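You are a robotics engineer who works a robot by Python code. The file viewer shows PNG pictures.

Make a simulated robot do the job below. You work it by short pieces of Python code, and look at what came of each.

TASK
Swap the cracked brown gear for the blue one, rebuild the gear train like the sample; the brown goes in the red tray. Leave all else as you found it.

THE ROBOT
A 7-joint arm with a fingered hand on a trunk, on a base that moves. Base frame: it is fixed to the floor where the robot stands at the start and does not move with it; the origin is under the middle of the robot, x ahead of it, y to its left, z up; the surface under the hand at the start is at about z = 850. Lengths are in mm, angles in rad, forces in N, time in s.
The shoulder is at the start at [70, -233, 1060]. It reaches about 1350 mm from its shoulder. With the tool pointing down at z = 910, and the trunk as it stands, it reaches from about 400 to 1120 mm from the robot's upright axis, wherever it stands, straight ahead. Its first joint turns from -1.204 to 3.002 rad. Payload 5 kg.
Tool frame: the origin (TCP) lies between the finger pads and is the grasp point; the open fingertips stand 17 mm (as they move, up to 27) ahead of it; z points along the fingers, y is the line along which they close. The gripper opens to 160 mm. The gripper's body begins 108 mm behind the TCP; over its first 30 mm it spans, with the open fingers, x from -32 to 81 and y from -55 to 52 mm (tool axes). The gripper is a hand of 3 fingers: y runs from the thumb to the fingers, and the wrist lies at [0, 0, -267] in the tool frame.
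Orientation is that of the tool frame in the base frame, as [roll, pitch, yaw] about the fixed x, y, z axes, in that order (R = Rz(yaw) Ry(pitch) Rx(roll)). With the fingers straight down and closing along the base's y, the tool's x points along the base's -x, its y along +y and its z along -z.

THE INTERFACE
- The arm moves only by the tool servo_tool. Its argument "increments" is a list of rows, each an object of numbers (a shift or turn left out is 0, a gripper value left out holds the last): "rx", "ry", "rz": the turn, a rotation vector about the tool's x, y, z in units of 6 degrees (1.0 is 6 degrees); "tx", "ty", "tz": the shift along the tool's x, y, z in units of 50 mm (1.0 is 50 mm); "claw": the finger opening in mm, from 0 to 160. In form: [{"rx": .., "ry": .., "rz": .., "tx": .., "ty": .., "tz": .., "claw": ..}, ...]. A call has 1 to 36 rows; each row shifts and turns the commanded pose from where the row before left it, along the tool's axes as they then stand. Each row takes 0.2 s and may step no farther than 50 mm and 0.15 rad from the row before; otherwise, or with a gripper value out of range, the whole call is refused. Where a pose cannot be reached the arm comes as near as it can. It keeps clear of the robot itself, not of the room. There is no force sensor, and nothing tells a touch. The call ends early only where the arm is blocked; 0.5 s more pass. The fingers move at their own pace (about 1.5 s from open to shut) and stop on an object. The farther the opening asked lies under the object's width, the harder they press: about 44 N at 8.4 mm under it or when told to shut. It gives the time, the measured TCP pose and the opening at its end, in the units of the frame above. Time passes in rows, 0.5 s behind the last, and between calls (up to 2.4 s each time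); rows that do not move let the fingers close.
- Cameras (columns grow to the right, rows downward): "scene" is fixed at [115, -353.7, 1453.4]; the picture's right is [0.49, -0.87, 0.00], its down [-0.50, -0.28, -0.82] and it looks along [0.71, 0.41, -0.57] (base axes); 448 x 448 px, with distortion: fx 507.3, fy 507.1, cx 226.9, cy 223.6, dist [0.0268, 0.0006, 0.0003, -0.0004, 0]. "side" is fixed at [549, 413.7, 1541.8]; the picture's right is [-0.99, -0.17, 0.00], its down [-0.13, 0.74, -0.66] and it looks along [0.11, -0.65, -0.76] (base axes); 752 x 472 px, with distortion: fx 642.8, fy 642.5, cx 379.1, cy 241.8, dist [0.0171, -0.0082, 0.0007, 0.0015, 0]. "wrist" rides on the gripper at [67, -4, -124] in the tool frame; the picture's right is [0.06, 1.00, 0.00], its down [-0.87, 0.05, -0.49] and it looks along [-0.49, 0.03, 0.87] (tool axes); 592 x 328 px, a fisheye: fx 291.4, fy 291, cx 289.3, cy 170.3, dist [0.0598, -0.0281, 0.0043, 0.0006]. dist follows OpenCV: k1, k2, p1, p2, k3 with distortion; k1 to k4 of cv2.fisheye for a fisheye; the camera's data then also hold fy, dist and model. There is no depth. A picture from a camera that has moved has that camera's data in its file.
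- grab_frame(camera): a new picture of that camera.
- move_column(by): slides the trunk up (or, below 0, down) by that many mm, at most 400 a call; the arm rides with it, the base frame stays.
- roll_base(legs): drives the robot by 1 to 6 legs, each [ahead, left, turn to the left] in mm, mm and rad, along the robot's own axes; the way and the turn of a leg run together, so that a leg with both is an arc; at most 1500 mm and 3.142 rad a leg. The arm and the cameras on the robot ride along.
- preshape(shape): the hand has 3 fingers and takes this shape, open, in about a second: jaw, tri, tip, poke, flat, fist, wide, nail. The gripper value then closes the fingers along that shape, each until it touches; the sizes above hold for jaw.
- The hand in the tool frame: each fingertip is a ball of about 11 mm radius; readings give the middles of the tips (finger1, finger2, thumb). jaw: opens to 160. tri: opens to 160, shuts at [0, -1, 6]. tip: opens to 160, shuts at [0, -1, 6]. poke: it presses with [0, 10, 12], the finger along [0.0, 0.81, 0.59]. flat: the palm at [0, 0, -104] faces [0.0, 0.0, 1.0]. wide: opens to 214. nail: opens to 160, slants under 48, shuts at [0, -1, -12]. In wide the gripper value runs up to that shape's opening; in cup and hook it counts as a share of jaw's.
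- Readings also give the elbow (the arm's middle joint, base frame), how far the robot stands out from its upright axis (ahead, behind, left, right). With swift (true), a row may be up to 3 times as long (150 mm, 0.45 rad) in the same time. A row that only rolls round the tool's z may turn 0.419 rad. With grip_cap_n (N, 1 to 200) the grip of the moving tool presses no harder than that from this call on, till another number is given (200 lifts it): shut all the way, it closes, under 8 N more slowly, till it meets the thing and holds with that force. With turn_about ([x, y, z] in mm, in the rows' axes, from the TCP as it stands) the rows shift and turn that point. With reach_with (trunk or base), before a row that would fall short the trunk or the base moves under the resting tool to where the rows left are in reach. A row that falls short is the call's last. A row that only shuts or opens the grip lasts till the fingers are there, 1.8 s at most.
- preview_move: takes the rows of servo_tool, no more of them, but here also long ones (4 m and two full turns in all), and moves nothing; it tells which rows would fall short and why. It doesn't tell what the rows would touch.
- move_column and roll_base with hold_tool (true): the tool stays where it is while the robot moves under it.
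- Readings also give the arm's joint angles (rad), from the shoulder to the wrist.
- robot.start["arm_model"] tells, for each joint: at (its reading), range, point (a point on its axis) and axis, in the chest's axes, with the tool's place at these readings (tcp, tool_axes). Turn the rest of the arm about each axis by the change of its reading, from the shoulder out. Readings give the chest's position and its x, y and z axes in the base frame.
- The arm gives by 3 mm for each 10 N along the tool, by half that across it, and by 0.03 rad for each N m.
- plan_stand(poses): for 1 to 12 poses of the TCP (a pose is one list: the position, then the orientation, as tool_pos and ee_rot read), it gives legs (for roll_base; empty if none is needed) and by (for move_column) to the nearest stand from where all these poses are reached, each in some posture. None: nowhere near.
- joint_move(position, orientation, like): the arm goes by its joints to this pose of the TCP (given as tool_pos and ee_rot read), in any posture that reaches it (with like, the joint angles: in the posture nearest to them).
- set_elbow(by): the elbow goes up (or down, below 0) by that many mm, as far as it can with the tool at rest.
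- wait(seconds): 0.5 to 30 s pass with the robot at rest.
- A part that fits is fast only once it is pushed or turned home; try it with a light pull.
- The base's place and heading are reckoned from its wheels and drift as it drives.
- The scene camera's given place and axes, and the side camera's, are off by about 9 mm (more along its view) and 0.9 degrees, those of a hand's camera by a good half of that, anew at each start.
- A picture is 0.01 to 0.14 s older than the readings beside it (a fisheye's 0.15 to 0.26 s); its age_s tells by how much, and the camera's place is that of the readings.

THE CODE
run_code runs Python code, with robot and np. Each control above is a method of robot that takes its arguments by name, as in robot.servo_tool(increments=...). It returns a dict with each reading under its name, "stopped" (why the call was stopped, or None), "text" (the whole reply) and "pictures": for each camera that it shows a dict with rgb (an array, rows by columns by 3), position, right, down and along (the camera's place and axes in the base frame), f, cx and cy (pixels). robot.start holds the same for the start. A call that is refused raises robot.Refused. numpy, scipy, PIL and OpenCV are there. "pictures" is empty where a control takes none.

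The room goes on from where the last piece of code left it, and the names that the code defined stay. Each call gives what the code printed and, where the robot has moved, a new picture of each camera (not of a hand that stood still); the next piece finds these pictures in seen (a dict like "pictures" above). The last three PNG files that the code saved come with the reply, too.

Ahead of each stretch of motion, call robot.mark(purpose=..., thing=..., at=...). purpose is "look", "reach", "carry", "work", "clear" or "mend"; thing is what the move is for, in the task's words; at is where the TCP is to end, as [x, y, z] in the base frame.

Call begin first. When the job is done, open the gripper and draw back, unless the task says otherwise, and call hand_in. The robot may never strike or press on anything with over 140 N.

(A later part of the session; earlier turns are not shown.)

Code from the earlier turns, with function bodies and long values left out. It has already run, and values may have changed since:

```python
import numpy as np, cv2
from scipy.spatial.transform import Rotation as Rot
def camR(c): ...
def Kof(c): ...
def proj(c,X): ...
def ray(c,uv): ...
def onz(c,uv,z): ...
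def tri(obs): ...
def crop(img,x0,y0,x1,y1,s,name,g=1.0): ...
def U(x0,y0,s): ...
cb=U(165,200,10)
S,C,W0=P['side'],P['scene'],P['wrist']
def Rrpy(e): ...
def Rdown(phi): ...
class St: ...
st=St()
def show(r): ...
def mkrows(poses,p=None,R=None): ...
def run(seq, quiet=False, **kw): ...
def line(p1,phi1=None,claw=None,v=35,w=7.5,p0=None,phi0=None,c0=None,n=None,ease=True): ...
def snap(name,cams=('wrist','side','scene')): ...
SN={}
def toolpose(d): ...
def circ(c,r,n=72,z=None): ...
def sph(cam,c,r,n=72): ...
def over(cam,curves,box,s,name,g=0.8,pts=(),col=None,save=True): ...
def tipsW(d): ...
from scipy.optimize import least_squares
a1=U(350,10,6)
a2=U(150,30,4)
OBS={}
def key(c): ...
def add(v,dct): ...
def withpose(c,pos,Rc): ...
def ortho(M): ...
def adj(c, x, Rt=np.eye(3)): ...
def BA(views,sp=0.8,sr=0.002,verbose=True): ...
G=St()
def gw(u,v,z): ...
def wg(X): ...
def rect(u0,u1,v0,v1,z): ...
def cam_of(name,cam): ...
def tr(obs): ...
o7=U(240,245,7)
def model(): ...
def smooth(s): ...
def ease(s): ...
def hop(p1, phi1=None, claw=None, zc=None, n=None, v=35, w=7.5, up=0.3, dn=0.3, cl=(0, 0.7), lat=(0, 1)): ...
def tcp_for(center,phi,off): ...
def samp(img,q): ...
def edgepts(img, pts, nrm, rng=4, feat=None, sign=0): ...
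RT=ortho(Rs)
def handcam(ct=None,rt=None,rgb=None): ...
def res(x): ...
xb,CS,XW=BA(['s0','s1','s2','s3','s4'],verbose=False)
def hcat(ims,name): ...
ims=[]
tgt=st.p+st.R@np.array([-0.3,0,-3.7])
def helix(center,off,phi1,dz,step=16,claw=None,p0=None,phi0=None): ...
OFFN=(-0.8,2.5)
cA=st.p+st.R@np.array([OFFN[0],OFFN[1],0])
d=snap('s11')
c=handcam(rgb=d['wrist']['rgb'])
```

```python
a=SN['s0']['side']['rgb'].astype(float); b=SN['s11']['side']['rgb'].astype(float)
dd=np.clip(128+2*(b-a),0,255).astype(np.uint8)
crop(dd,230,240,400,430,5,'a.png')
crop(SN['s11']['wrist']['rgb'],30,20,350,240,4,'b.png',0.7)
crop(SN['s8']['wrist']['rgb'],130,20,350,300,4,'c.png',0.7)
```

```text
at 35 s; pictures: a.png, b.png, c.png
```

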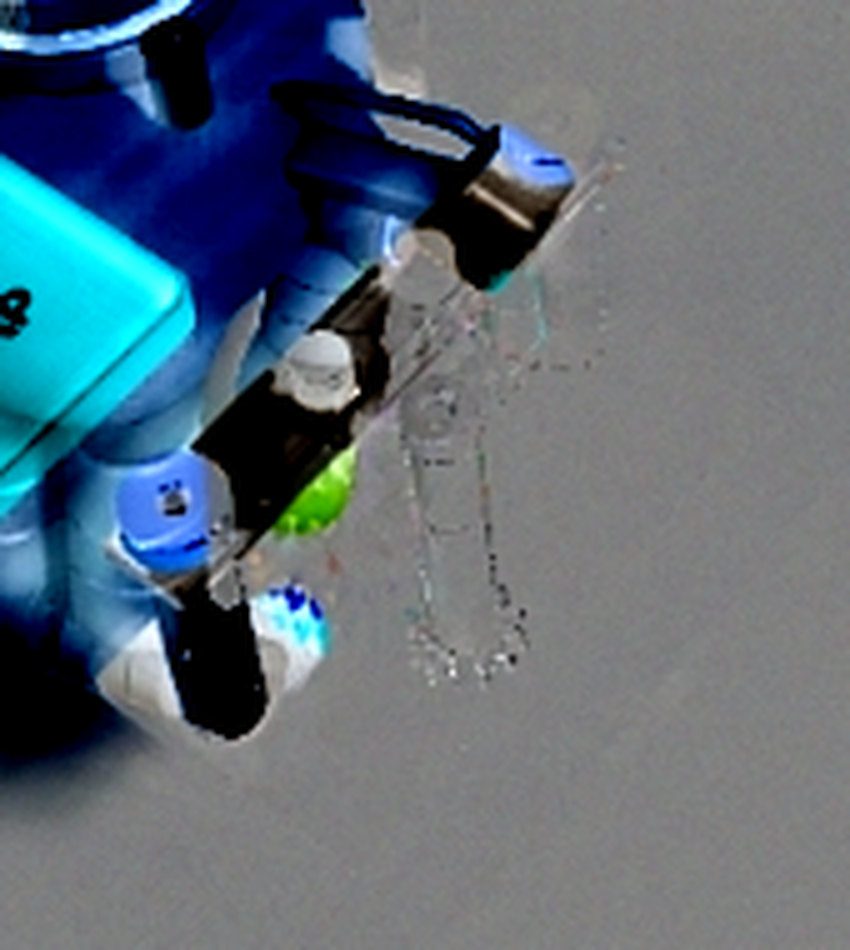

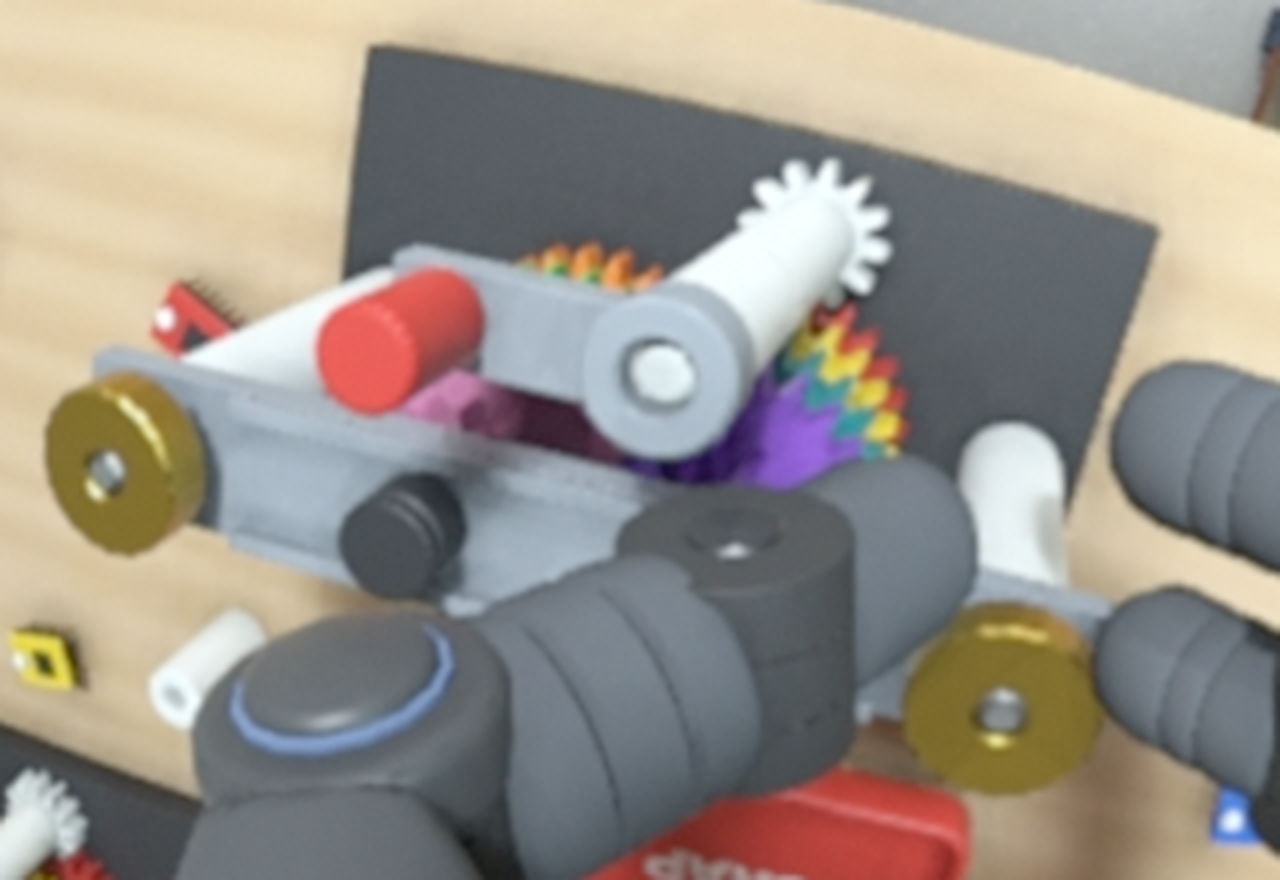

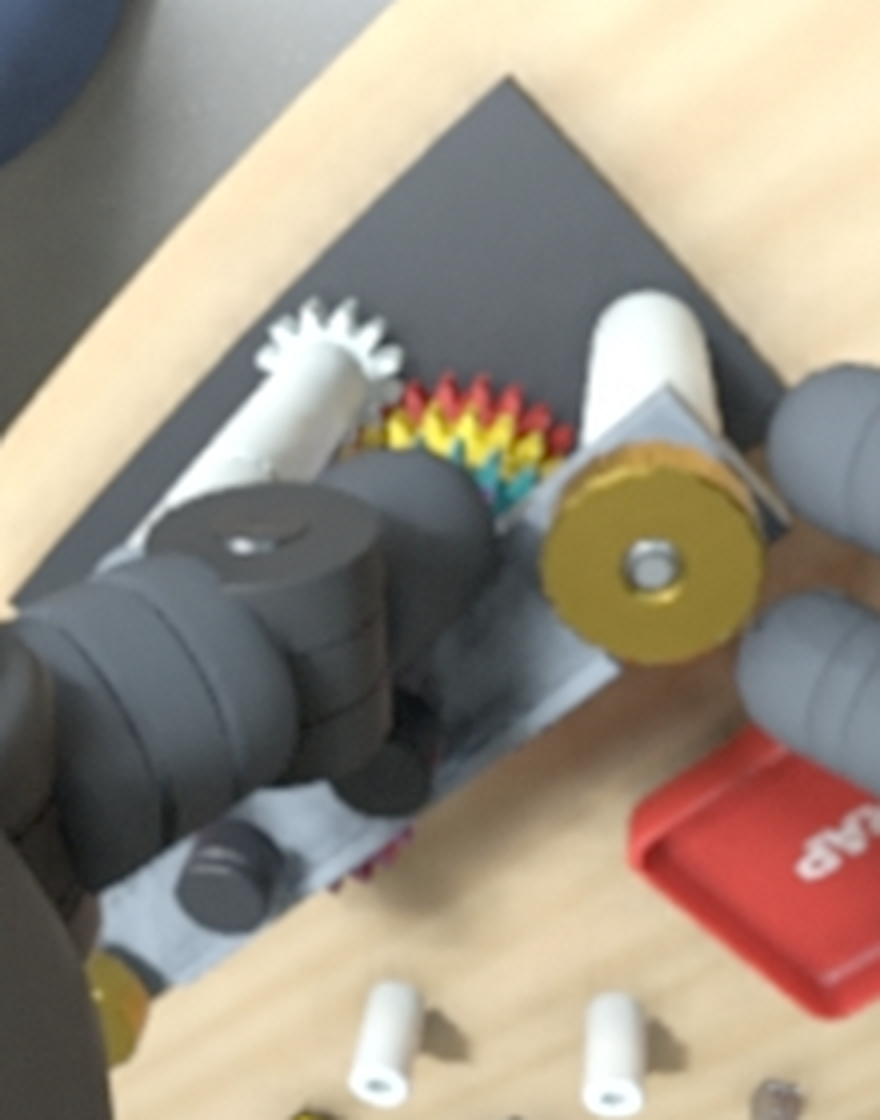

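```python
q11=U(30,20,4); q8=U(130,20,4)
OBS['sl2']=[o for o in OBS['sl2'] if o[0]!='s4']; OBS['sl1']=[o for o in OBS['sl1'] if o[0]!='s4']
for k in OBS: OBS[k]=[o for o in OBS[k] if o[0]!='s4']
add('s11',dict(nutA=q11(1001,713),nutB=q11(104,474),h2=q11(387,546),red=q11(366,355),crank=q11(661,372),FR=q11(371,46),FL=q11(1157,232),sl2=q11(174,693),ribBr=q11(232,546)))
add('s8',dict(nutA=q8(653,568),FL=q8(509,75),FR=q8(12,603),h2=q8(223,890),eAf=q8(668,390),ribAr=q8(622,672),ribBr=q8(178,985),sl2=q8(378,1086),sl1=q8(612,1098)))
add('side',dict(eAf=o7(186,800),ribAr=o7(198,589))); add('scene',dict(eAf=cb(212,150))); add('s2',dict(eAf=a2(1041,333),ribAr=a2(880,438),ribBr=a2(326,396))); add('s3',dict(eAf=a2(582,272))); add('s1',dict(ribAr=a1(940,733)))
VIEWS=['s0','s1','s2','s3','s8','s11']
xb,CS,XW=BA(VIEWS)
G.o=(XW['nutA']+XW['nutB'])/2; G.o[2]=0
uu=XW['nutA']-XW['nutB']; uu[2]=0; G.u=uu/np.linalg.norm(uu); G.v=np.array([-G.u[1],G.u[0],0]); G.ang=np.degrees(np.arctan2(G.u[1],G.u[0]))
print(G.o,G.ang)
for k in XW: print(k,wg(XW[k]))
for v in VIEWS:
    p,R=toolpose(SN[v]); print(v,R.T@(CS[v]['position']-p),np.degrees(Rot.from_matrix((camR(CS[v])@R).T@RT).as_rotvec()))
```

```text
cost 77.03515018979266
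side [ 0.57 10.61 14.76] [ 0.41 -0.21 -0.07]
scene [ 1.86  4.39 -1.99] [ 0.21  0.52 -0.03]
mount [-3.11 -0.57  0.92] [-0.23 -0.11 -0.39]
s0 [-0.35  0.54  0.4 ] [0.05 0.01 0.07]
s1 [ 1.31 -1.35 -1.28] [ 0.03  0.02 -0.06]
s2 [-0.99  0.49  0.7 ] [-0.2   0.04 -0.07]
s3 [-0.72 -0.31  0.86] [-0.05  0.01  0.08]
s8 [ 0.85  0.24 -1.44] [ 0.05 -0.04  0.17]
s11 [ 0.19 -0.26 -0.16] [ 0.02 -0.05 -0.1 ]
nutA [738.75  75.96 955.08] maxres 0.6
nutB [679.4  -41.47 955.17] maxres 0.6
h1 [717.4   33.32 953.22] maxres 0.5
h2 [700.96   0.8  952.9 ] maxres 1.4
red [672.57  25.96 979.84] maxres 0.8
crank [684.85  50.1  965.05] maxres 0.7
FL [698.17 111.94 862.3 ] maxres 0.7
FR [626.4  -30.38 861.29] maxres 0.9
snutA [ 834.8  -202.85  955.41] maxres 0.4
snutB [ 775.01 -320.03  955.39] maxres 0.4
sh2 [ 796.59 -278.05  952.8 ] maxres 0.5
sred [ 768.51 -252.74  979.82] maxres 0.3
scrank [ 780.53 -228.62  965.3 ] maxres 0.6
sFL [ 793.3  -166.29  859.49] maxres 1.3
sFR [ 721.97 -307.22  860.59] maxres 1.2
sl1 [ 802.71 -106.26  885.74] maxres 0.4
sl2 [ 744.49 -126.22  885.76] maxres 0.5
blue [ 614.32 -183.47  868.97] maxres 0.4
ribBr [697.21 -31.92 946.07] maxres 1.5
eAf [734.34  92.15 941.46] maxres 0.6
ribAr [742.32  56.22 945.59] maxres 1.3
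[709.08  17.25   0.  ] 63.186900768361305
nutA [ 65.79   0.   955.08]
nutB [-65.79   0.   955.17]
h1 [ 18.1   -0.18 953.22]
h2 [-18.35  -0.17 952.9 ]
red [ -8.69  36.51 979.84]
crank [ 18.39  36.44 965.05]
FL [ 79.59  52.45 862.3 ]
FR [-79.81  52.31 861.29]
snutA [-139.72 -211.49  955.41]
snutB [-271.27 -210.98  955.39]
sh2 [-224.08 -211.31  952.8 ]
sred [-214.15 -174.83  979.82]
scrank [-187.2  -174.68  965.3 ]
sFL [-125.82 -157.96  859.49]
sFR [-283.77 -157.87  860.59]
sl1 [ -67.99 -139.28  885.74]
sl2 [-112.07  -96.32  885.76]
blue [-221.88   -5.97  868.97]
ribBr [-49.23 -11.59 946.07]
eAf [ 78.25  11.24 941.46]
ribAr [ 49.78 -12.09 945.59]
s0 [  61.57   -2.89 -122.21] [-0.22  0.1  -0.21]
s1 [  61.42   -3.91 -120.83] [-0.08  0.25 -0.11]
s2 [  63.16   -5.09 -123.06] [-0.02  0.05  0.04]
s3 [  64.56   -4.04 -122.92] [-0.09  0.02 -0.04]
s8 [  62.6    -3.99 -120.93] [-0.04  0.22 -0.15]
s11 [  64.43   -3.99 -121.98] [-0.19  0.09 -0.15]
at 35 s; pictures: none, as the robot has not moved
```

```python
def zoom(name,cam,box,s,g=0.5,curves=()):
    c=dict(CS[cam]) if cam!='wrist' else handcam(); c['rgb']=SN[name][cam]['rgb']
    return over(c,curves,box,s,'x.png',g,save=False)
hcat([zoom('s11','side',(255,345,305,395),11),zoom('s11','side',(268,305,318,355),11)],'a.png')
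hcat([zoom('s1','scene',(325,230,365,275),13),zoom('s2','scene',(222,200,262,240),14)],'b.png')
hcat([zoom('s0','scene',(315,225,355,270),13),zoom('s11','scene',(155,185,210,230),12)],'c.png')
```

```text
at 35 s; pictures: a.png, b.png, c.png
```

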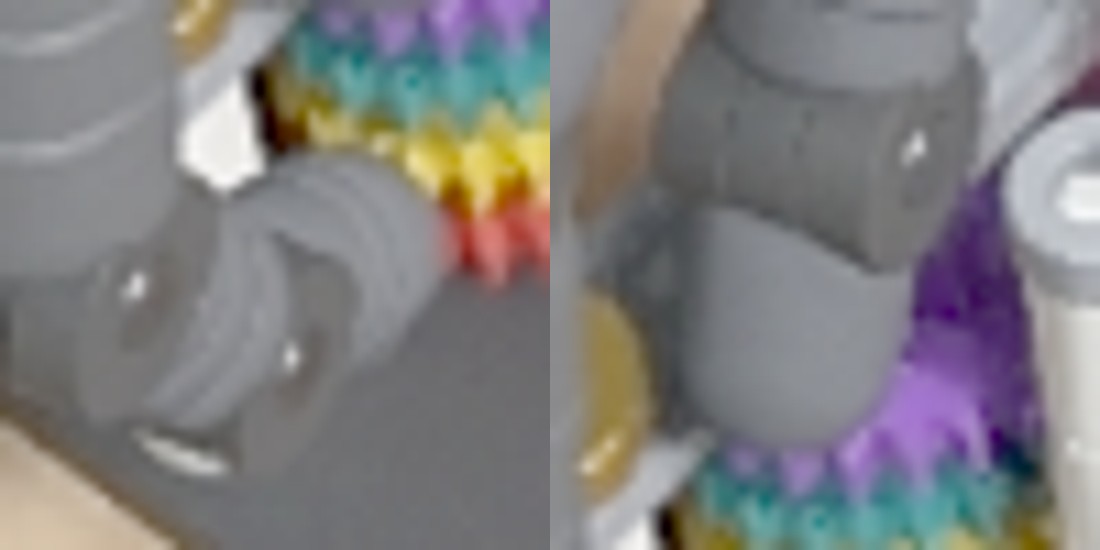

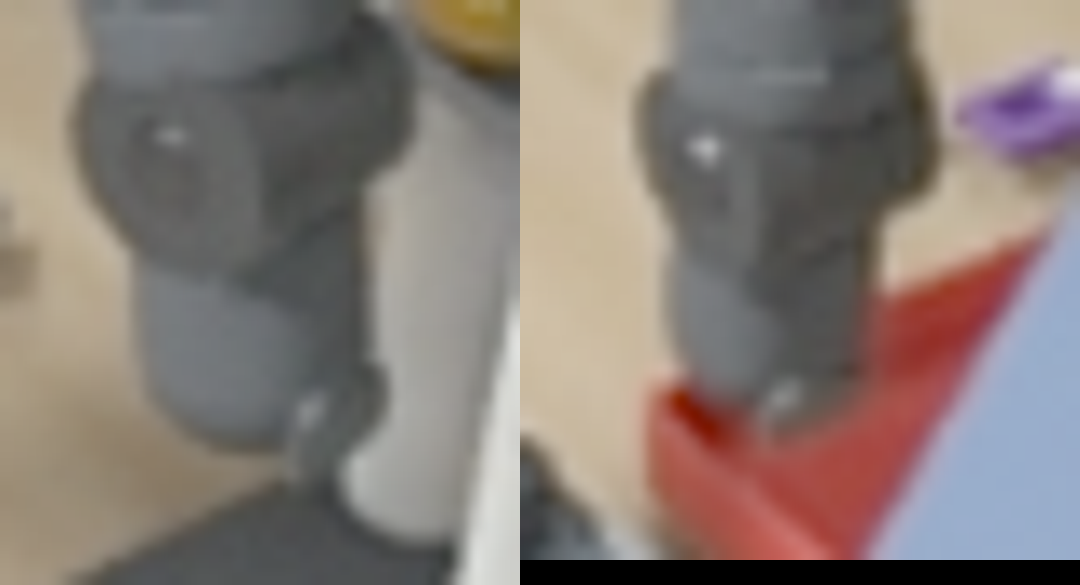

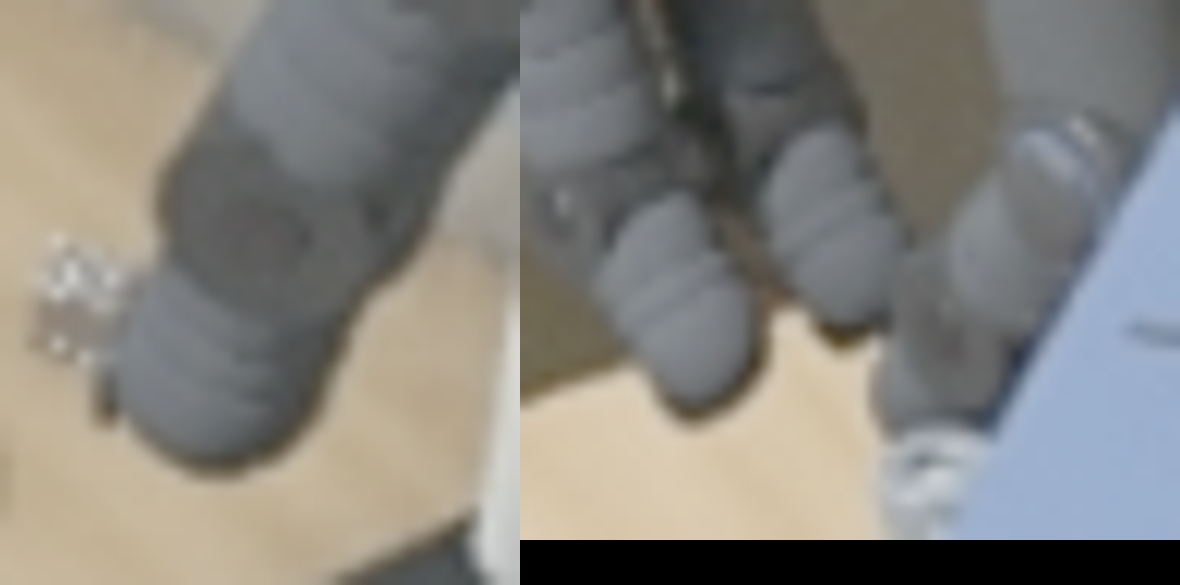

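```python
def BA(views,sp=0.8,sr=0.002,verbose=True,zn=949.0):
    names=[k for k in OBS if len(OBS[k])>1]
    base={'side':S,'scene':C}; base.update({v:SN[v]['wrist'] for v in views})
    X0=np.array([tri([(base[v],uv) for v,uv in OBS[k]])[0] for k in names])
    nv=len(views)
    def cams(x):
        o={'side':adj(S,x[0:6]),'scene':adj(C,x[6:12])}
        for i,v in enumerate(views):
            Rt=toolpose(SN[v])[1]
            o[v]=adj(adj(base[v],x[12:18],Rt),x[18+6*i:24+6*i])
        return o
    IDX={v:[(i,uv) for i,k in enumerate(names) for vv,uv in OBS[k] if vv==v] for v in base}
    def res(x):
        cs=cams(x); X=x[18+6*nv:].reshape(-1,3); r=[]
        for v in cs:
            idx=IDX[v]
            if idx: r.append(((proj(cs[v],X[[i for i,_ in idx]])-np.array([uv for _,uv in idx]))/0.4).ravel())
        r+= [x[0:3]/8,x[3:6]/0.011,x[6:9]/8,x[9:12]/0.011,x[12:15]/4.5,x[15:18]/0.006]
        for i in range(nv): r+=[x[18+6*i:21+6*i]/sp,x[21+6*i:24+6*i]/sr]
        r+=[np.array([X[names.index(k)][2]-zn for k in ('nutA','nutB','snutA','snutB')])/0.3]
        return np.concatenate(r)
    x0=np.r_[np.zeros(18+6*nv),X0.ravel()]
    s=least_squares(res,x0,loss='soft_l1',x_scale='jac')
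    x=s.x; cs=cams(x); X=dict(zip(names,x[18+6*nv:].reshape(-1,3)))
    if verbose:
        print('cost',s.cost); 
        for n,i in (('side',0),('scene',6),('mount',12)): print(n,x[i:i+3],np.degrees(x[i+3:i+6]))
        for i,v in enumerate(views): print(v,x[18+6*i:21+6*i],np.degrees(x[21+6*i:24+6*i]))
    return x,cs,X
def setG():
    G.o=(XW['nutA']+XW['nutB'])/2; G.o[2]=0
    uu=XW['nutA']-XW['nutB']; uu[2]=0; G.u=uu/np.linalg.norm(uu); G.v=np.array([-G.u[1],G.u[0],0]); G.ang=np.degrees(np.arctan2(G.u[1],G.u[0]))
xb,CS,XW=BA(VIEWS); setG(); print(G.o,G.ang)
for k in XW: print(k,wg(XW[k]))
CT=np.mean([toolpose(SN[v])[1].T@(CS[v]['position']-toolpose(SN[v])[0]) for v in VIEWS],0); RT=ortho(np.mean([camR(CS[v])@toolpose(SN[v])[1] for v in VIEWS],0)); print(CT)
def vtool(cam):
    R=camR(cam).T@RT; return cam['position']-R@CT,R
def tipsV(v):
    p,R=vtool(CS[v]); return [p+R@np.array(t) for t in SN[v]['r']['fingertips']]
def zt(name,cam,box,s):
    c=dict(CS[cam]) if cam!='wrist' else CS[name]; T=tipsV(name)
    cv=[sph(c,t,r_) for t,r_ in zip(T,(11,11,12))]+[np.array([t,t-[0,0,20]]) for t in T]
    c=dict(c); c['rgb']=SN[name][cam]['rgb']
    return over(c,cv,box,s,'x.png',0.5,save=False)
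hcat([zt('s11','scene',(155,185,210,230),12),zt('s3','scene',(175,170,220,215),12)],'a.png')
hcat([zt('s1','scene',(325,230,365,275),13),zt('s2','scene',(222,200,262,240),14)],'b.png')
hcat([zt('s8','wrist',(210,100,380,220),6)],'c.png')
```

```text
cost 77.1380861069803
side [ 0.47 10.36  9.66] [ 0.45 -0.17 -0.04]
scene [ 2.02  4.08 -6.83] [ 0.21  0.61 -0.03]
mount [-3.18 -0.8   6.85] [-0.24 -0.06 -0.4 ]
s0 [-0.41  0.42  0.4 ] [0.04 0.01 0.06]
s1 [ 1.27 -1.39 -1.33] [ 0.03  0.02 -0.06]
s2 [-1.08  0.55  0.66] [-0.2   0.04 -0.06]
s3 [-0.71 -0.31  0.86] [-0.05  0.02  0.08]
s8 [ 0.83  0.29 -1.45] [ 0.05 -0.03  0.17]
s11 [ 0.28 -0.22 -0.21] [ 0.04 -0.05 -0.1 ]
[708.87  17.17   0.  ] 63.208992671510046
nutA [ 65.82   0.   948.98]
nutB [-65.82   0.   949.02]
h1 [ 18.11  -0.18 947.09]
h2 [-18.36  -0.16 946.79]
red [ -8.7   36.51 973.76]
crank [ 18.41  36.45 958.97]
FL [ 79.69  52.55 856.08]
FR [-79.84  52.42 855.08]
snutA [-139.8  -211.69  949.01]
snutB [-271.45 -211.17  949.01]
sh2 [-224.22 -211.48  946.43]
sred [-214.27 -174.98  973.54]
scrank [-187.31 -174.82  959.  ]
sFL [-125.88 -158.03  853.06]
sFR [-283.96 -157.93  854.16]
sl1 [ -68.03 -139.34  879.39]
sl2 [-112.13  -96.34  879.44]
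blue [-222.01   -5.89  862.76]
ribBr [-49.26 -11.59 939.9 ]
eAf [ 78.3   11.25 935.33]
ribAr [ 49.81 -12.1  939.45]
[  62.91   -4.23 -116.04]
at 35 s; pictures: a.png, b.png, c.png
```

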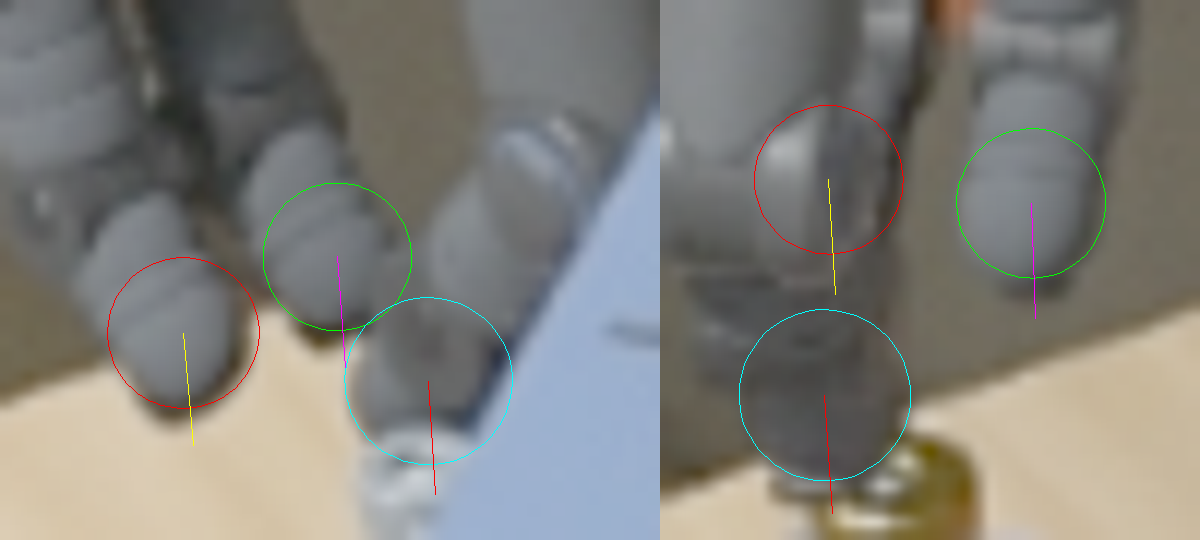

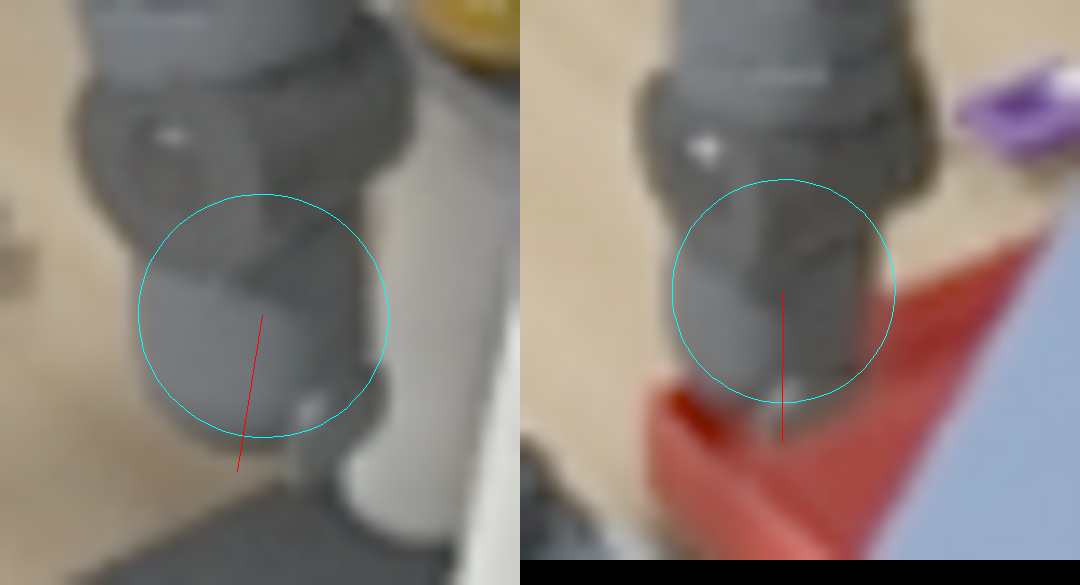

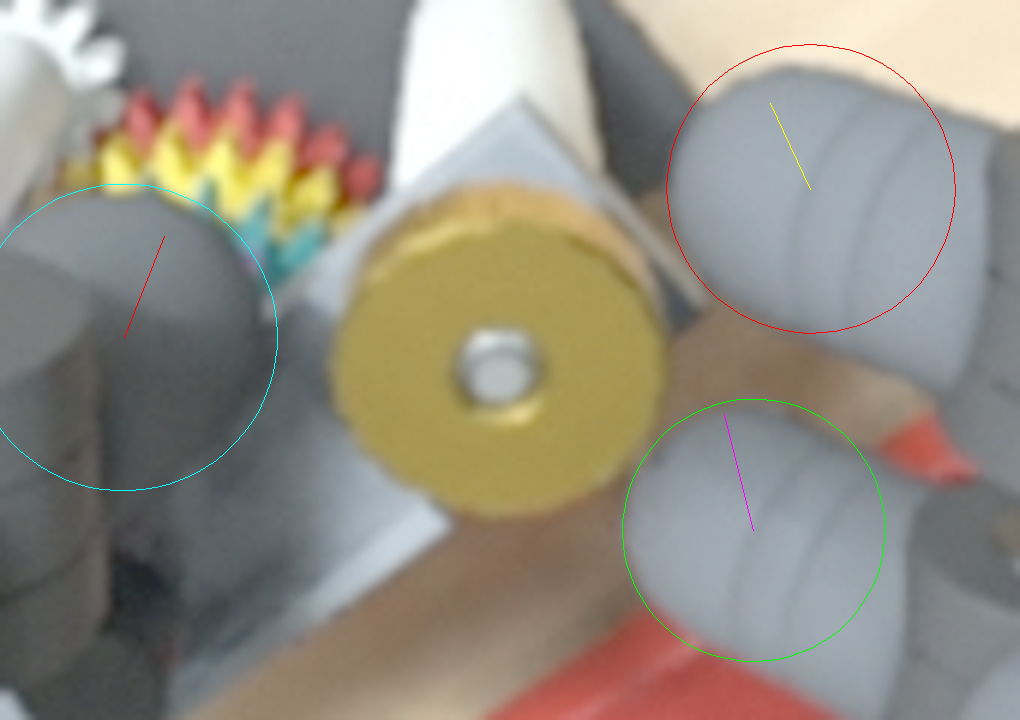

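```python
def resync(r=None):
    r=r or st.last
    st.p=np.array(r['tool_pos'],float); st.R=Rrpy(r['ee_rot']); f=np.degrees(np.arctan2(st.R[1,0],st.R[0,0]))
    st.phi=f+360*np.round((st.phi-f)/360)
st.phi=165; resync(); print(st.p,st.phi)
robot.mark(purpose='mend',thing='far brass nut of the gearbox',at=[738,74,1000])
DELTA=np.array([-1.2,2.2,2.2])
p0=st.p.copy()
tgt=tcp_for(gw(65.8,0,1003),108,(0,2.5))-DELTA
seq=[(p0+[0,0,6],st.phi,20),(p0+[0,0,18],st.phi,24)]
seq+=line(tgt,108,p0=p0+[0,0,18],phi0=st.phi,n=9)
r=run(seq)
r=robot.preshape(shape='nail'); st.claw=160; show(r)
r=run([(st.p+[0,0,-1],st.phi,120),(st.p+[0,0,-4],st.phi,80),(st.p+[0,0,-8],st.phi,40),(st.p+[0,0,-10],st.phi,30),(st.p+[0,0,-10],st.phi,30)])
d=snap('s12')
c=handcam(rgb=d['wrist']['rgb'])
over(c,[sph(c,t,11) for t in np.array(d['r']['fingertips'])],(170,90,430,260),5,'a.png',0.6)
crop(d['side']['rgb'],170,250,340,380,7,'b.png',0.6)
crop(d['scene']['rgb'],160,150,240,230,12,'c.png',0.6)
```

```text
[718.2  83.6 957.2] 165.5275070132948
t 38.5 stop None pos [732.9, 74.9, 1000.6] d [-4.45  1.97 -0.2 ] rot err(deg) [-0.33 -0.27  0.4 ] w 24.5
   tips [[14.6, 22.5, 6.3], [-16.0, 22.8, 6.4], [-0.1, -23.9, 4.3]] q [2.302, 0.171, -1.988, 1.642, -1.257, 0.689, 2.676]
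t 39.4 stop None pos [733.2, 74.4, 1000.2] d [-4.15  1.47 -0.6 ] rot err(deg) [-0.33 -0.27  0.4 ] w 159.6
   tips [[14.6, 88.0, 6.9], [-14.8, 89.8, 6.9], [-0.2, -91.7, 5.1]] q [2.302, 0.171, -1.988, 1.641, -1.257, 0.689, 2.674]
t 41.9 stop None pos [733.5, 72.2, 989.4] d [-3.85 -0.73 -1.4 ] rot err(deg) [-0.33 -0.27  0.4 ] w 60.7
   tips [[15.0, 33.5, -10.1], [-14.9, 33.9, -9.7], [-1.1, -47.5, 5.0]] q [2.288, 0.175, -1.986, 1.649, -1.251, 0.672, 2.684]
at 42 s; pictures: scene, wrist, side, a.png, b.png, c.png
```

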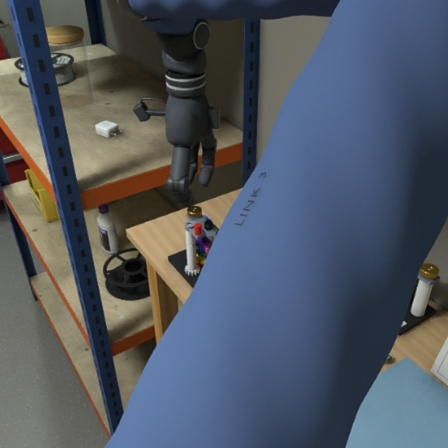

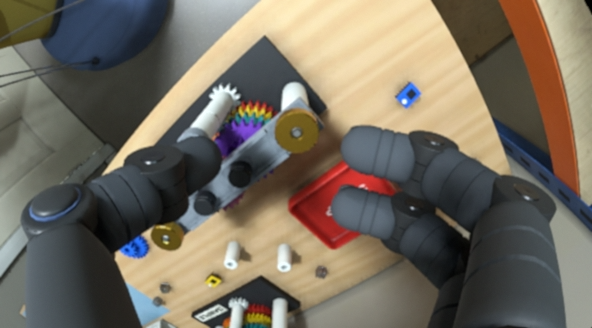

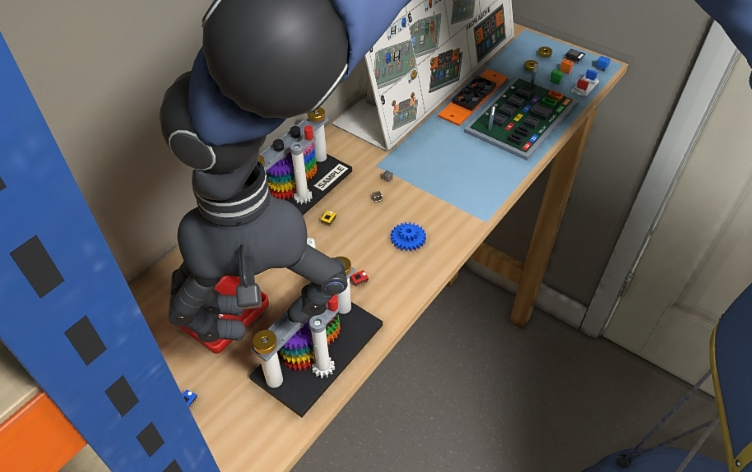

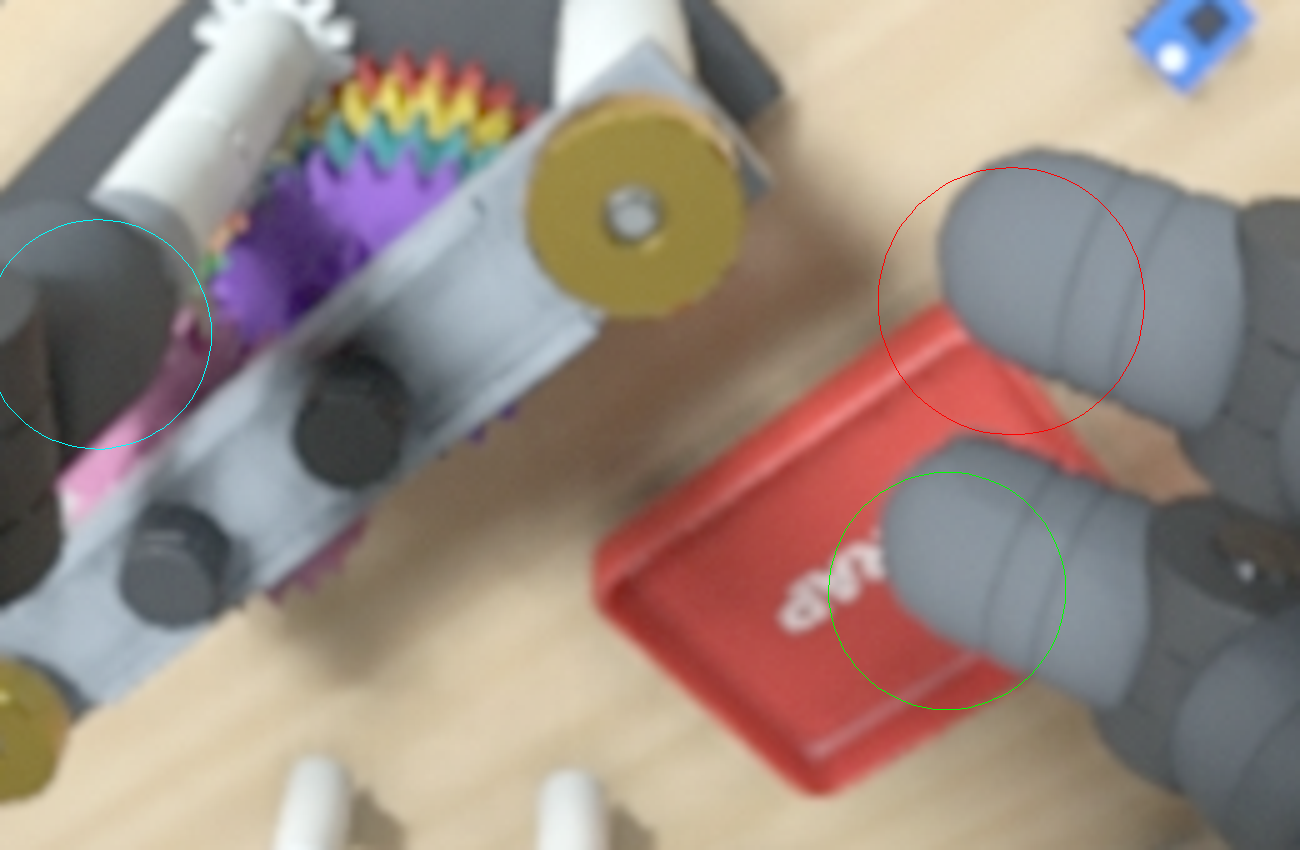

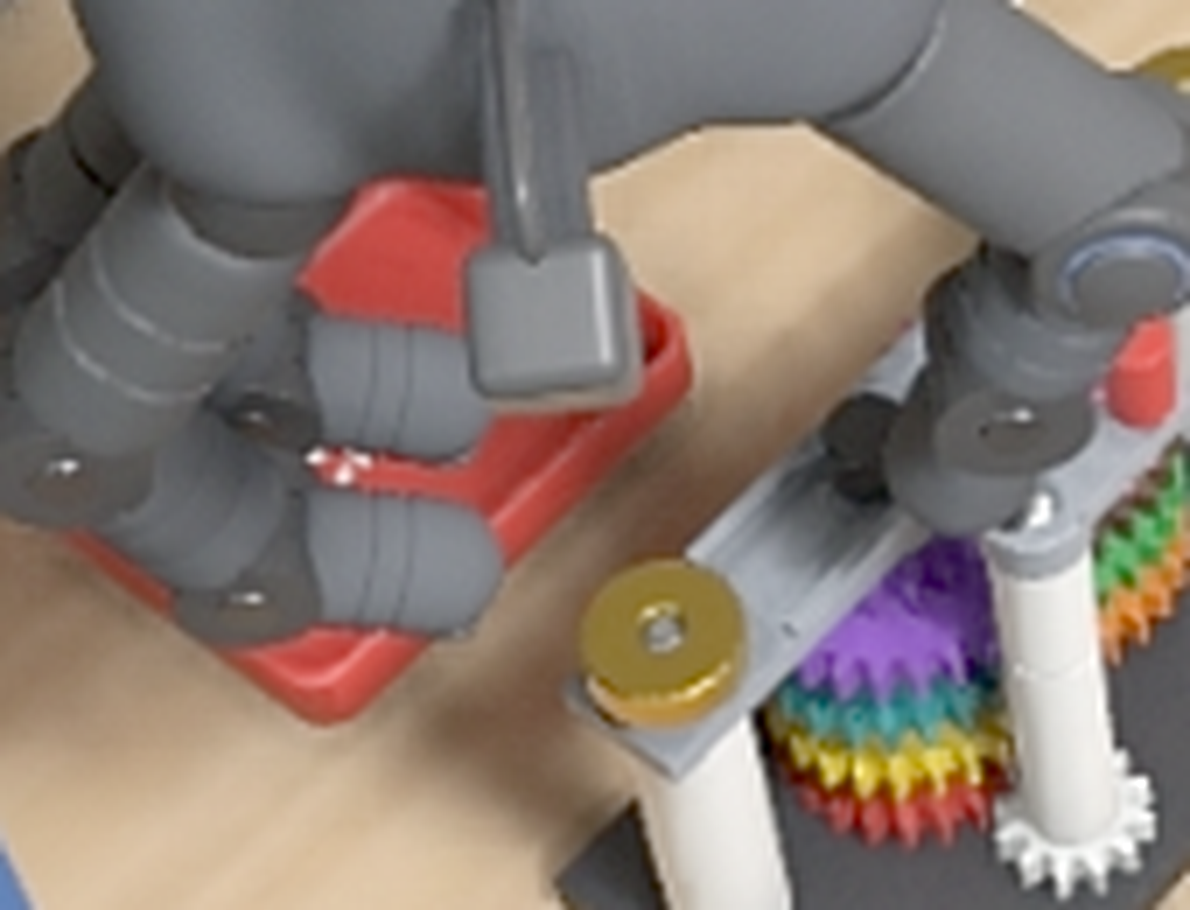

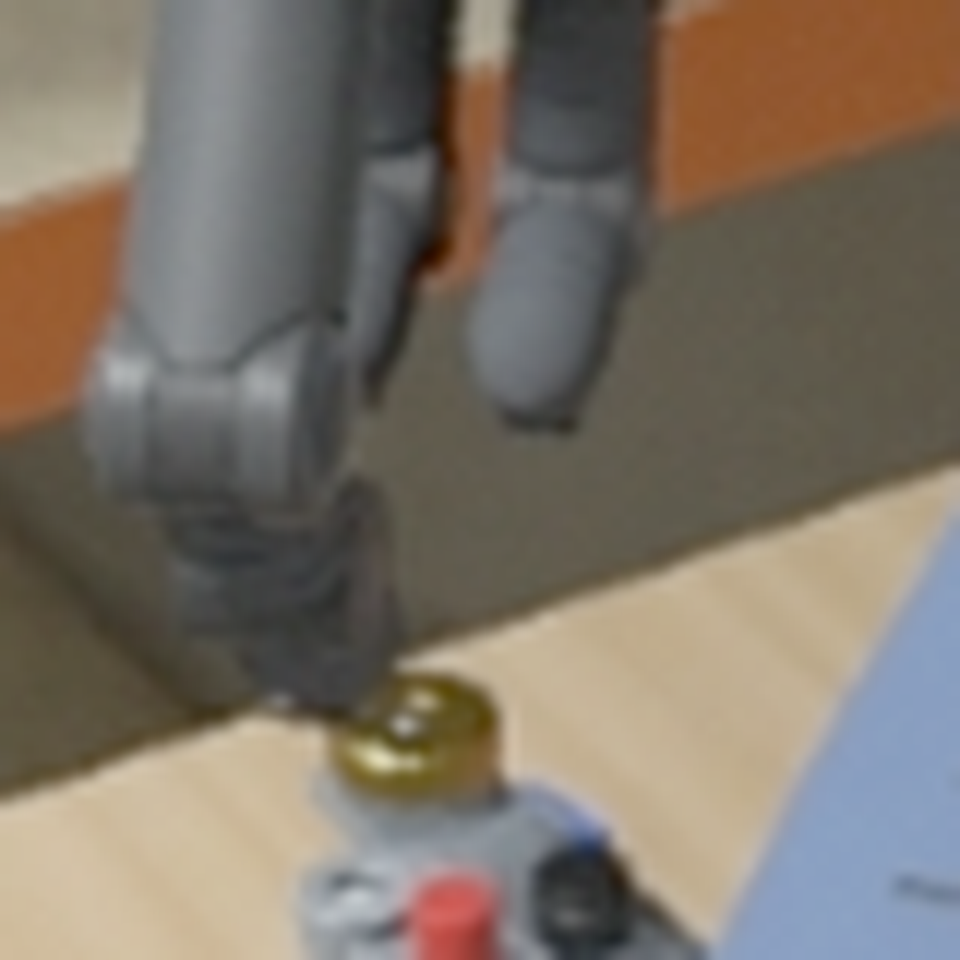

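```python
d=snap('s13'); print(d['r']['clock'],d['r']['width'],d['r']['fingertips'])
if d['r']['clock']<42.5:
    r=robot.wait(seconds=1.0); show(r); d=snap('s13')
c=handcam(rgb=d['wrist']['rgb'])
over(c,[sph(c,t,11) for t in np.array(d['r']['fingertips'])],(170,90,430,260),5,'a.png',0.6)
crop(d['side']['rgb'],170,250,340,380,7,'b.png',0.6)
crop(d['scene']['rgb'],160,150,240,230,12,'c.png',0.6)
```

```text
41.9 60.7 [[15.0, 33.5, -10.1], [-14.9, 33.9, -9.7], [-1.1, -47.5, 5.0]]
t 43.5 stop None pos [733.5, 72.3, 989.5] d [-3.85 -0.63 -1.3 ] rot err(deg) [-0.33 -0.27  0.4 ] w 30.3
   tips [[14.7, 26.5, -11.3], [-15.2, 26.4, -10.7], [-0.2, -26.8, -13.2]] q [2.288, 0.175, -1.986, 1.649, -1.251, 0.672, 2.684]
at 44 s; pictures: scene, wrist, side, a.png, b.png, c.png
```

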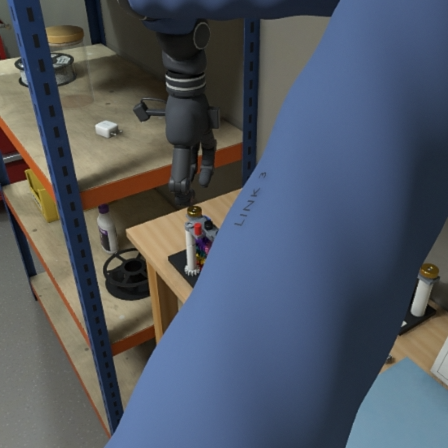

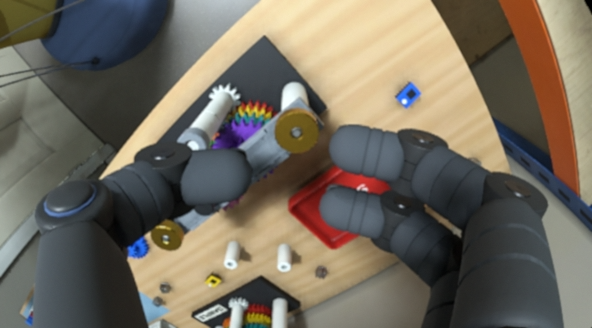

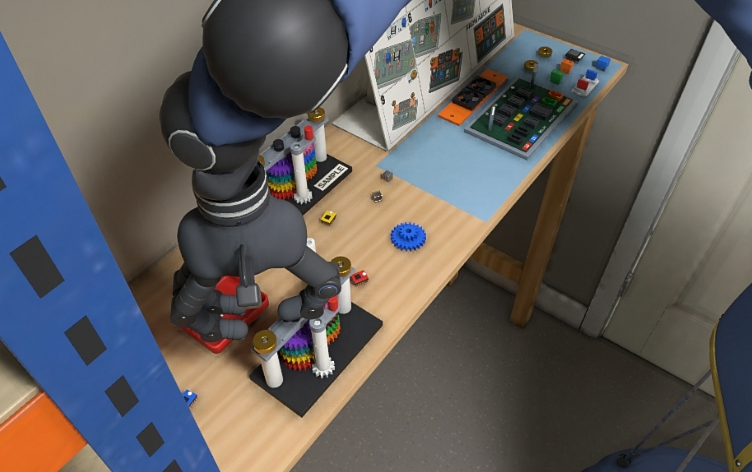

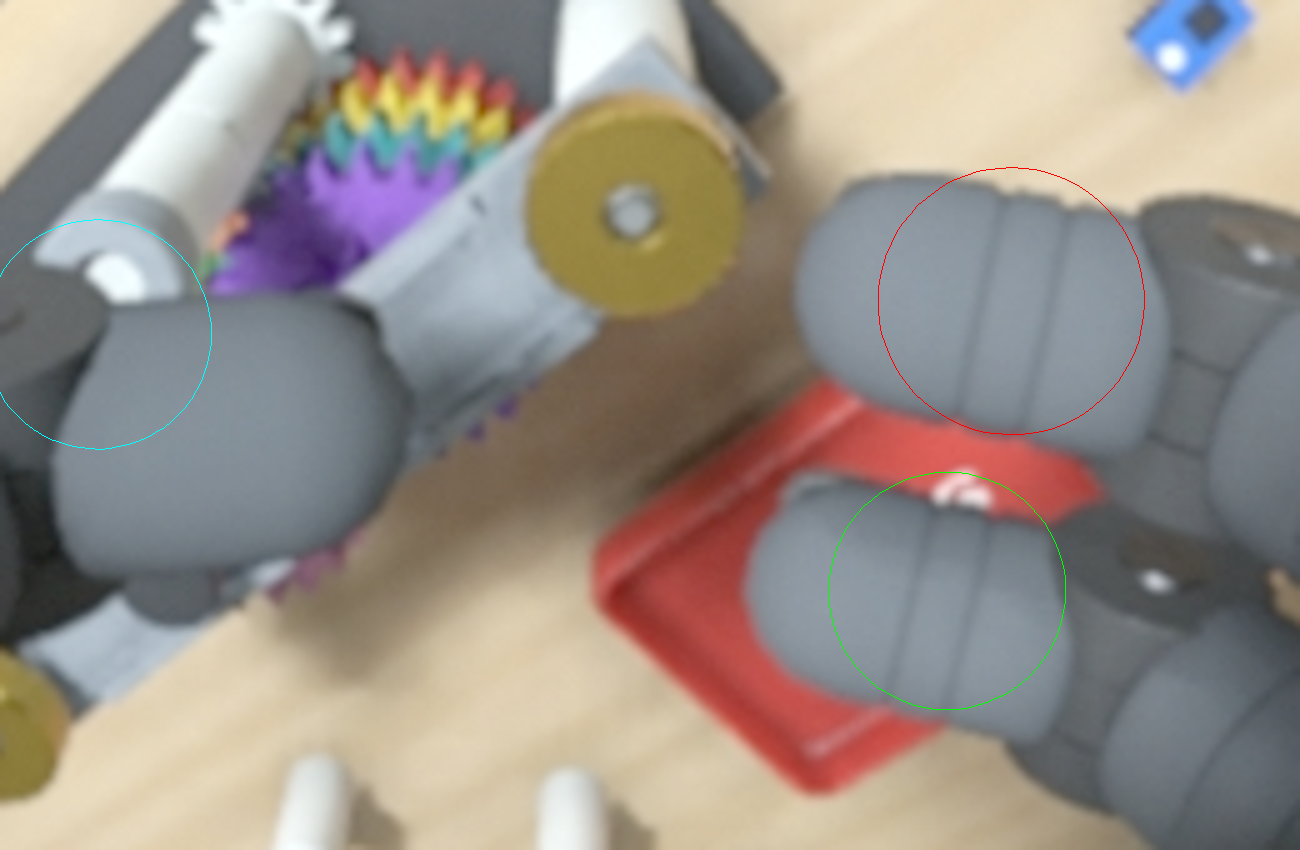

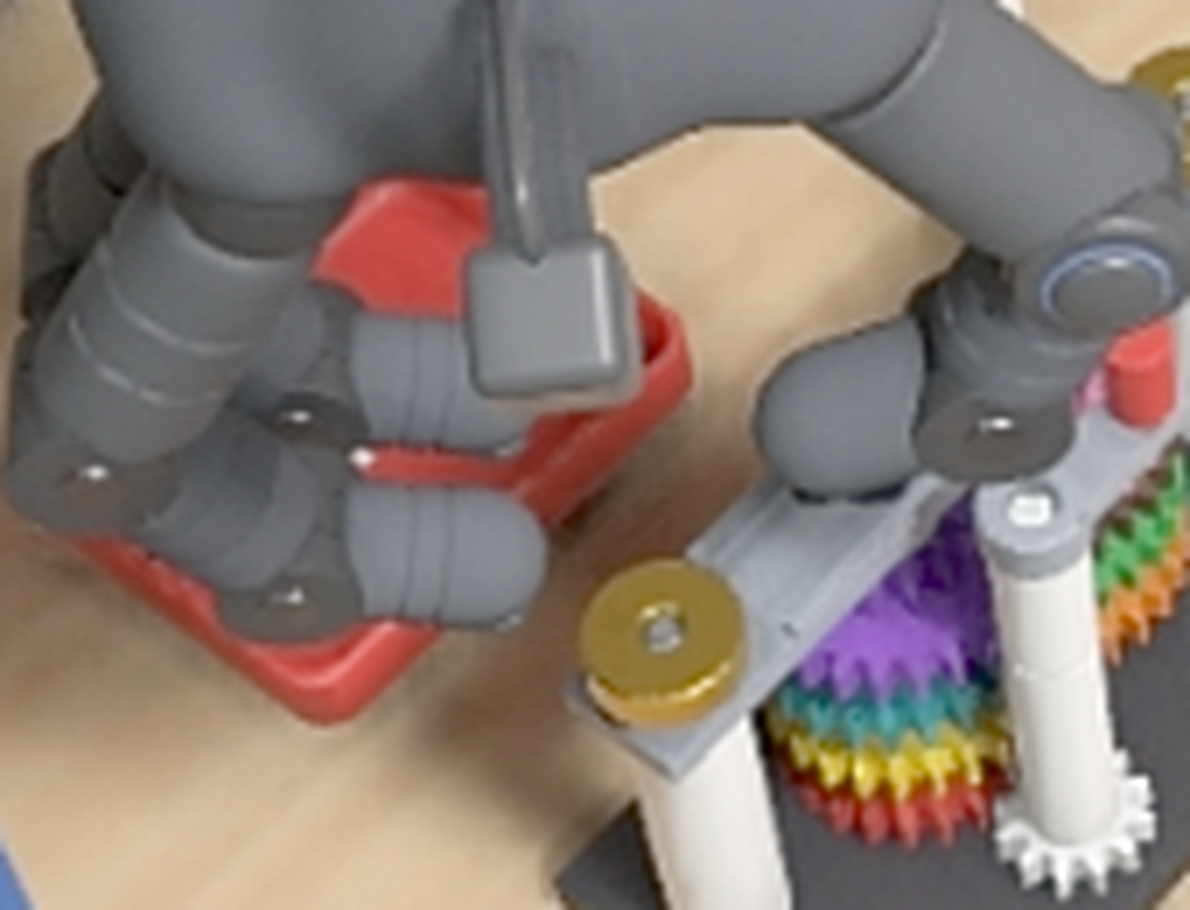

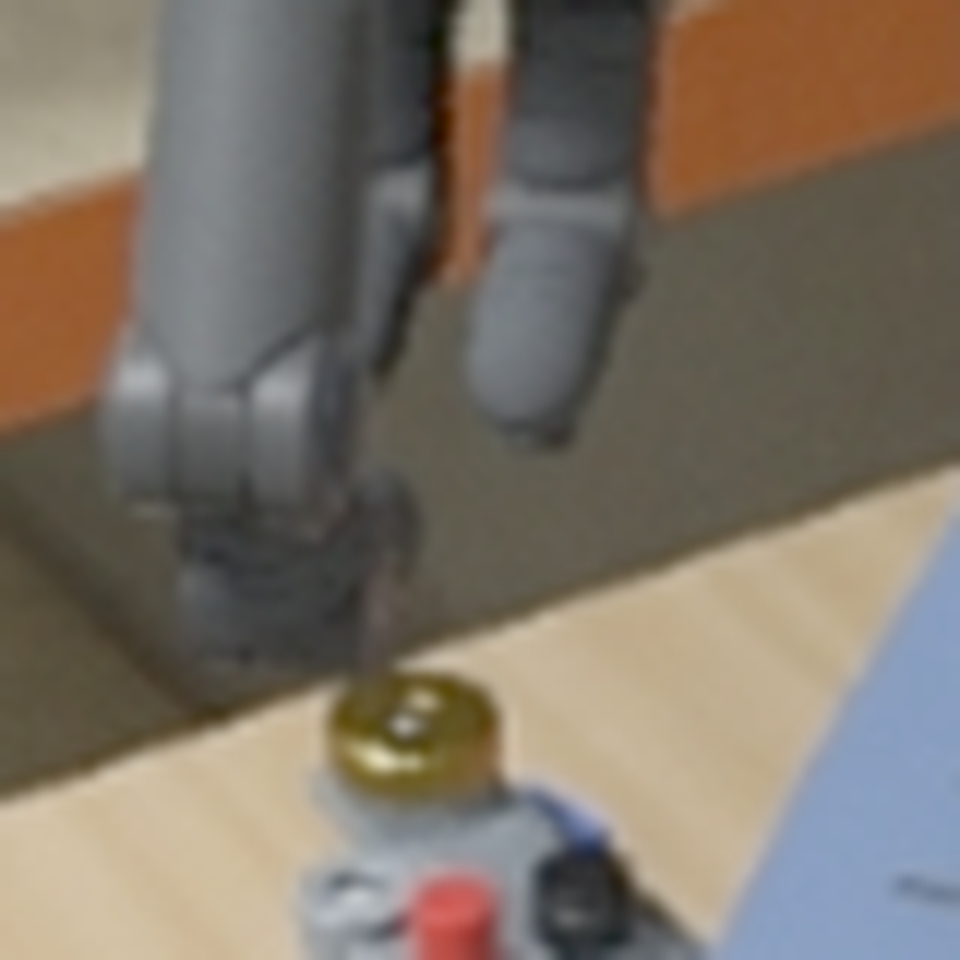

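```python
def other(r,claw=None):
    st.last=r; show(r)
    if claw is not None: st.claw=claw
    return r
def mcam(d):
    # wrist camera with corrected mount
    c=adj(d['wrist'],xb[12:18],toolpose(d)[1]); c['rgb']=d['wrist']['rgb']; return c
st.last=r; SN['s13']['r']={k:v for k,v in r.items() if k!='pictures'}
c=mcam(SN['s13']); X=onz(c,U(170,90,5)(633,212),949); print(X,XW['nutA'],vtool(c)[0],r['tool_pos'])
pv,Rv=vtool(c); pv=pv+(XW['nutA']-X)*[1,1,0]; print('tcp by vision',pv)
st.p=np.array([pv[0],pv[1],989.6]); st.R=Rrpy(r['ee_rot']); st.phi=108.4
r=other(robot.preshape(shape='jaw'),160)
OFFT=(0,3.7)
tgt=tcp_for(gw(65.82,0,978),98,OFFT)
seq=line([tgt[0],tgt[1],986],100,n=7); seq=[(p,f,4) for p,f,c_ in seq]+[(tgt,98,4),(tgt,98,4)]
r=run(seq)
d=snap('s14'); c=mcam(d)
over(c,[sph(c,vtool(c)[0]+vtool(c)[1]@np.array(t),11) for t in d['r']['fingertips']]+[circ(XW['nutA'],12.9)],(190,80,400,230),5,'a.png',0.6)
crop(d['scene']['rgb'],160,150,240,230,12,'c.png',0.6)
```

```text
[739.15  75.36 949.  ] [738.54  75.93 948.98] [734.46  74.19 990.05] [733.5, 72.3, 989.5]
tcp by vision [733.86  74.75 990.05]
t 44.4 stop None pos [733.5, 72.3, 989.5] d [-0.36 -2.45 -0.1 ] rot err(deg) [0. 0. 0.] w 153.6
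   tips [[15.6, 88.1, 6.9], [-14.7, 88.7, 6.0], [1.2, -90.8, 4.8]] q [2.288, 0.175, -1.986, 1.649, -1.251, 0.672, 2.684]
t 46.8 stop None pos [732.9, 76.6, 978.5] d [-1.97  1.19  0.5 ] rot err(deg) [ 0.3  -0.11 -0.37] w 108.8
   tips [[16.0, 62.5, 6.4], [-15.3, 61.9, 6.4], [0.6, -68.1, 5.2]] q [2.258, 0.187, -1.963, 1.658, -1.257, 0.642, 2.878]
at 47 s; pictures: scene, wrist, side, a.png, c.png
```

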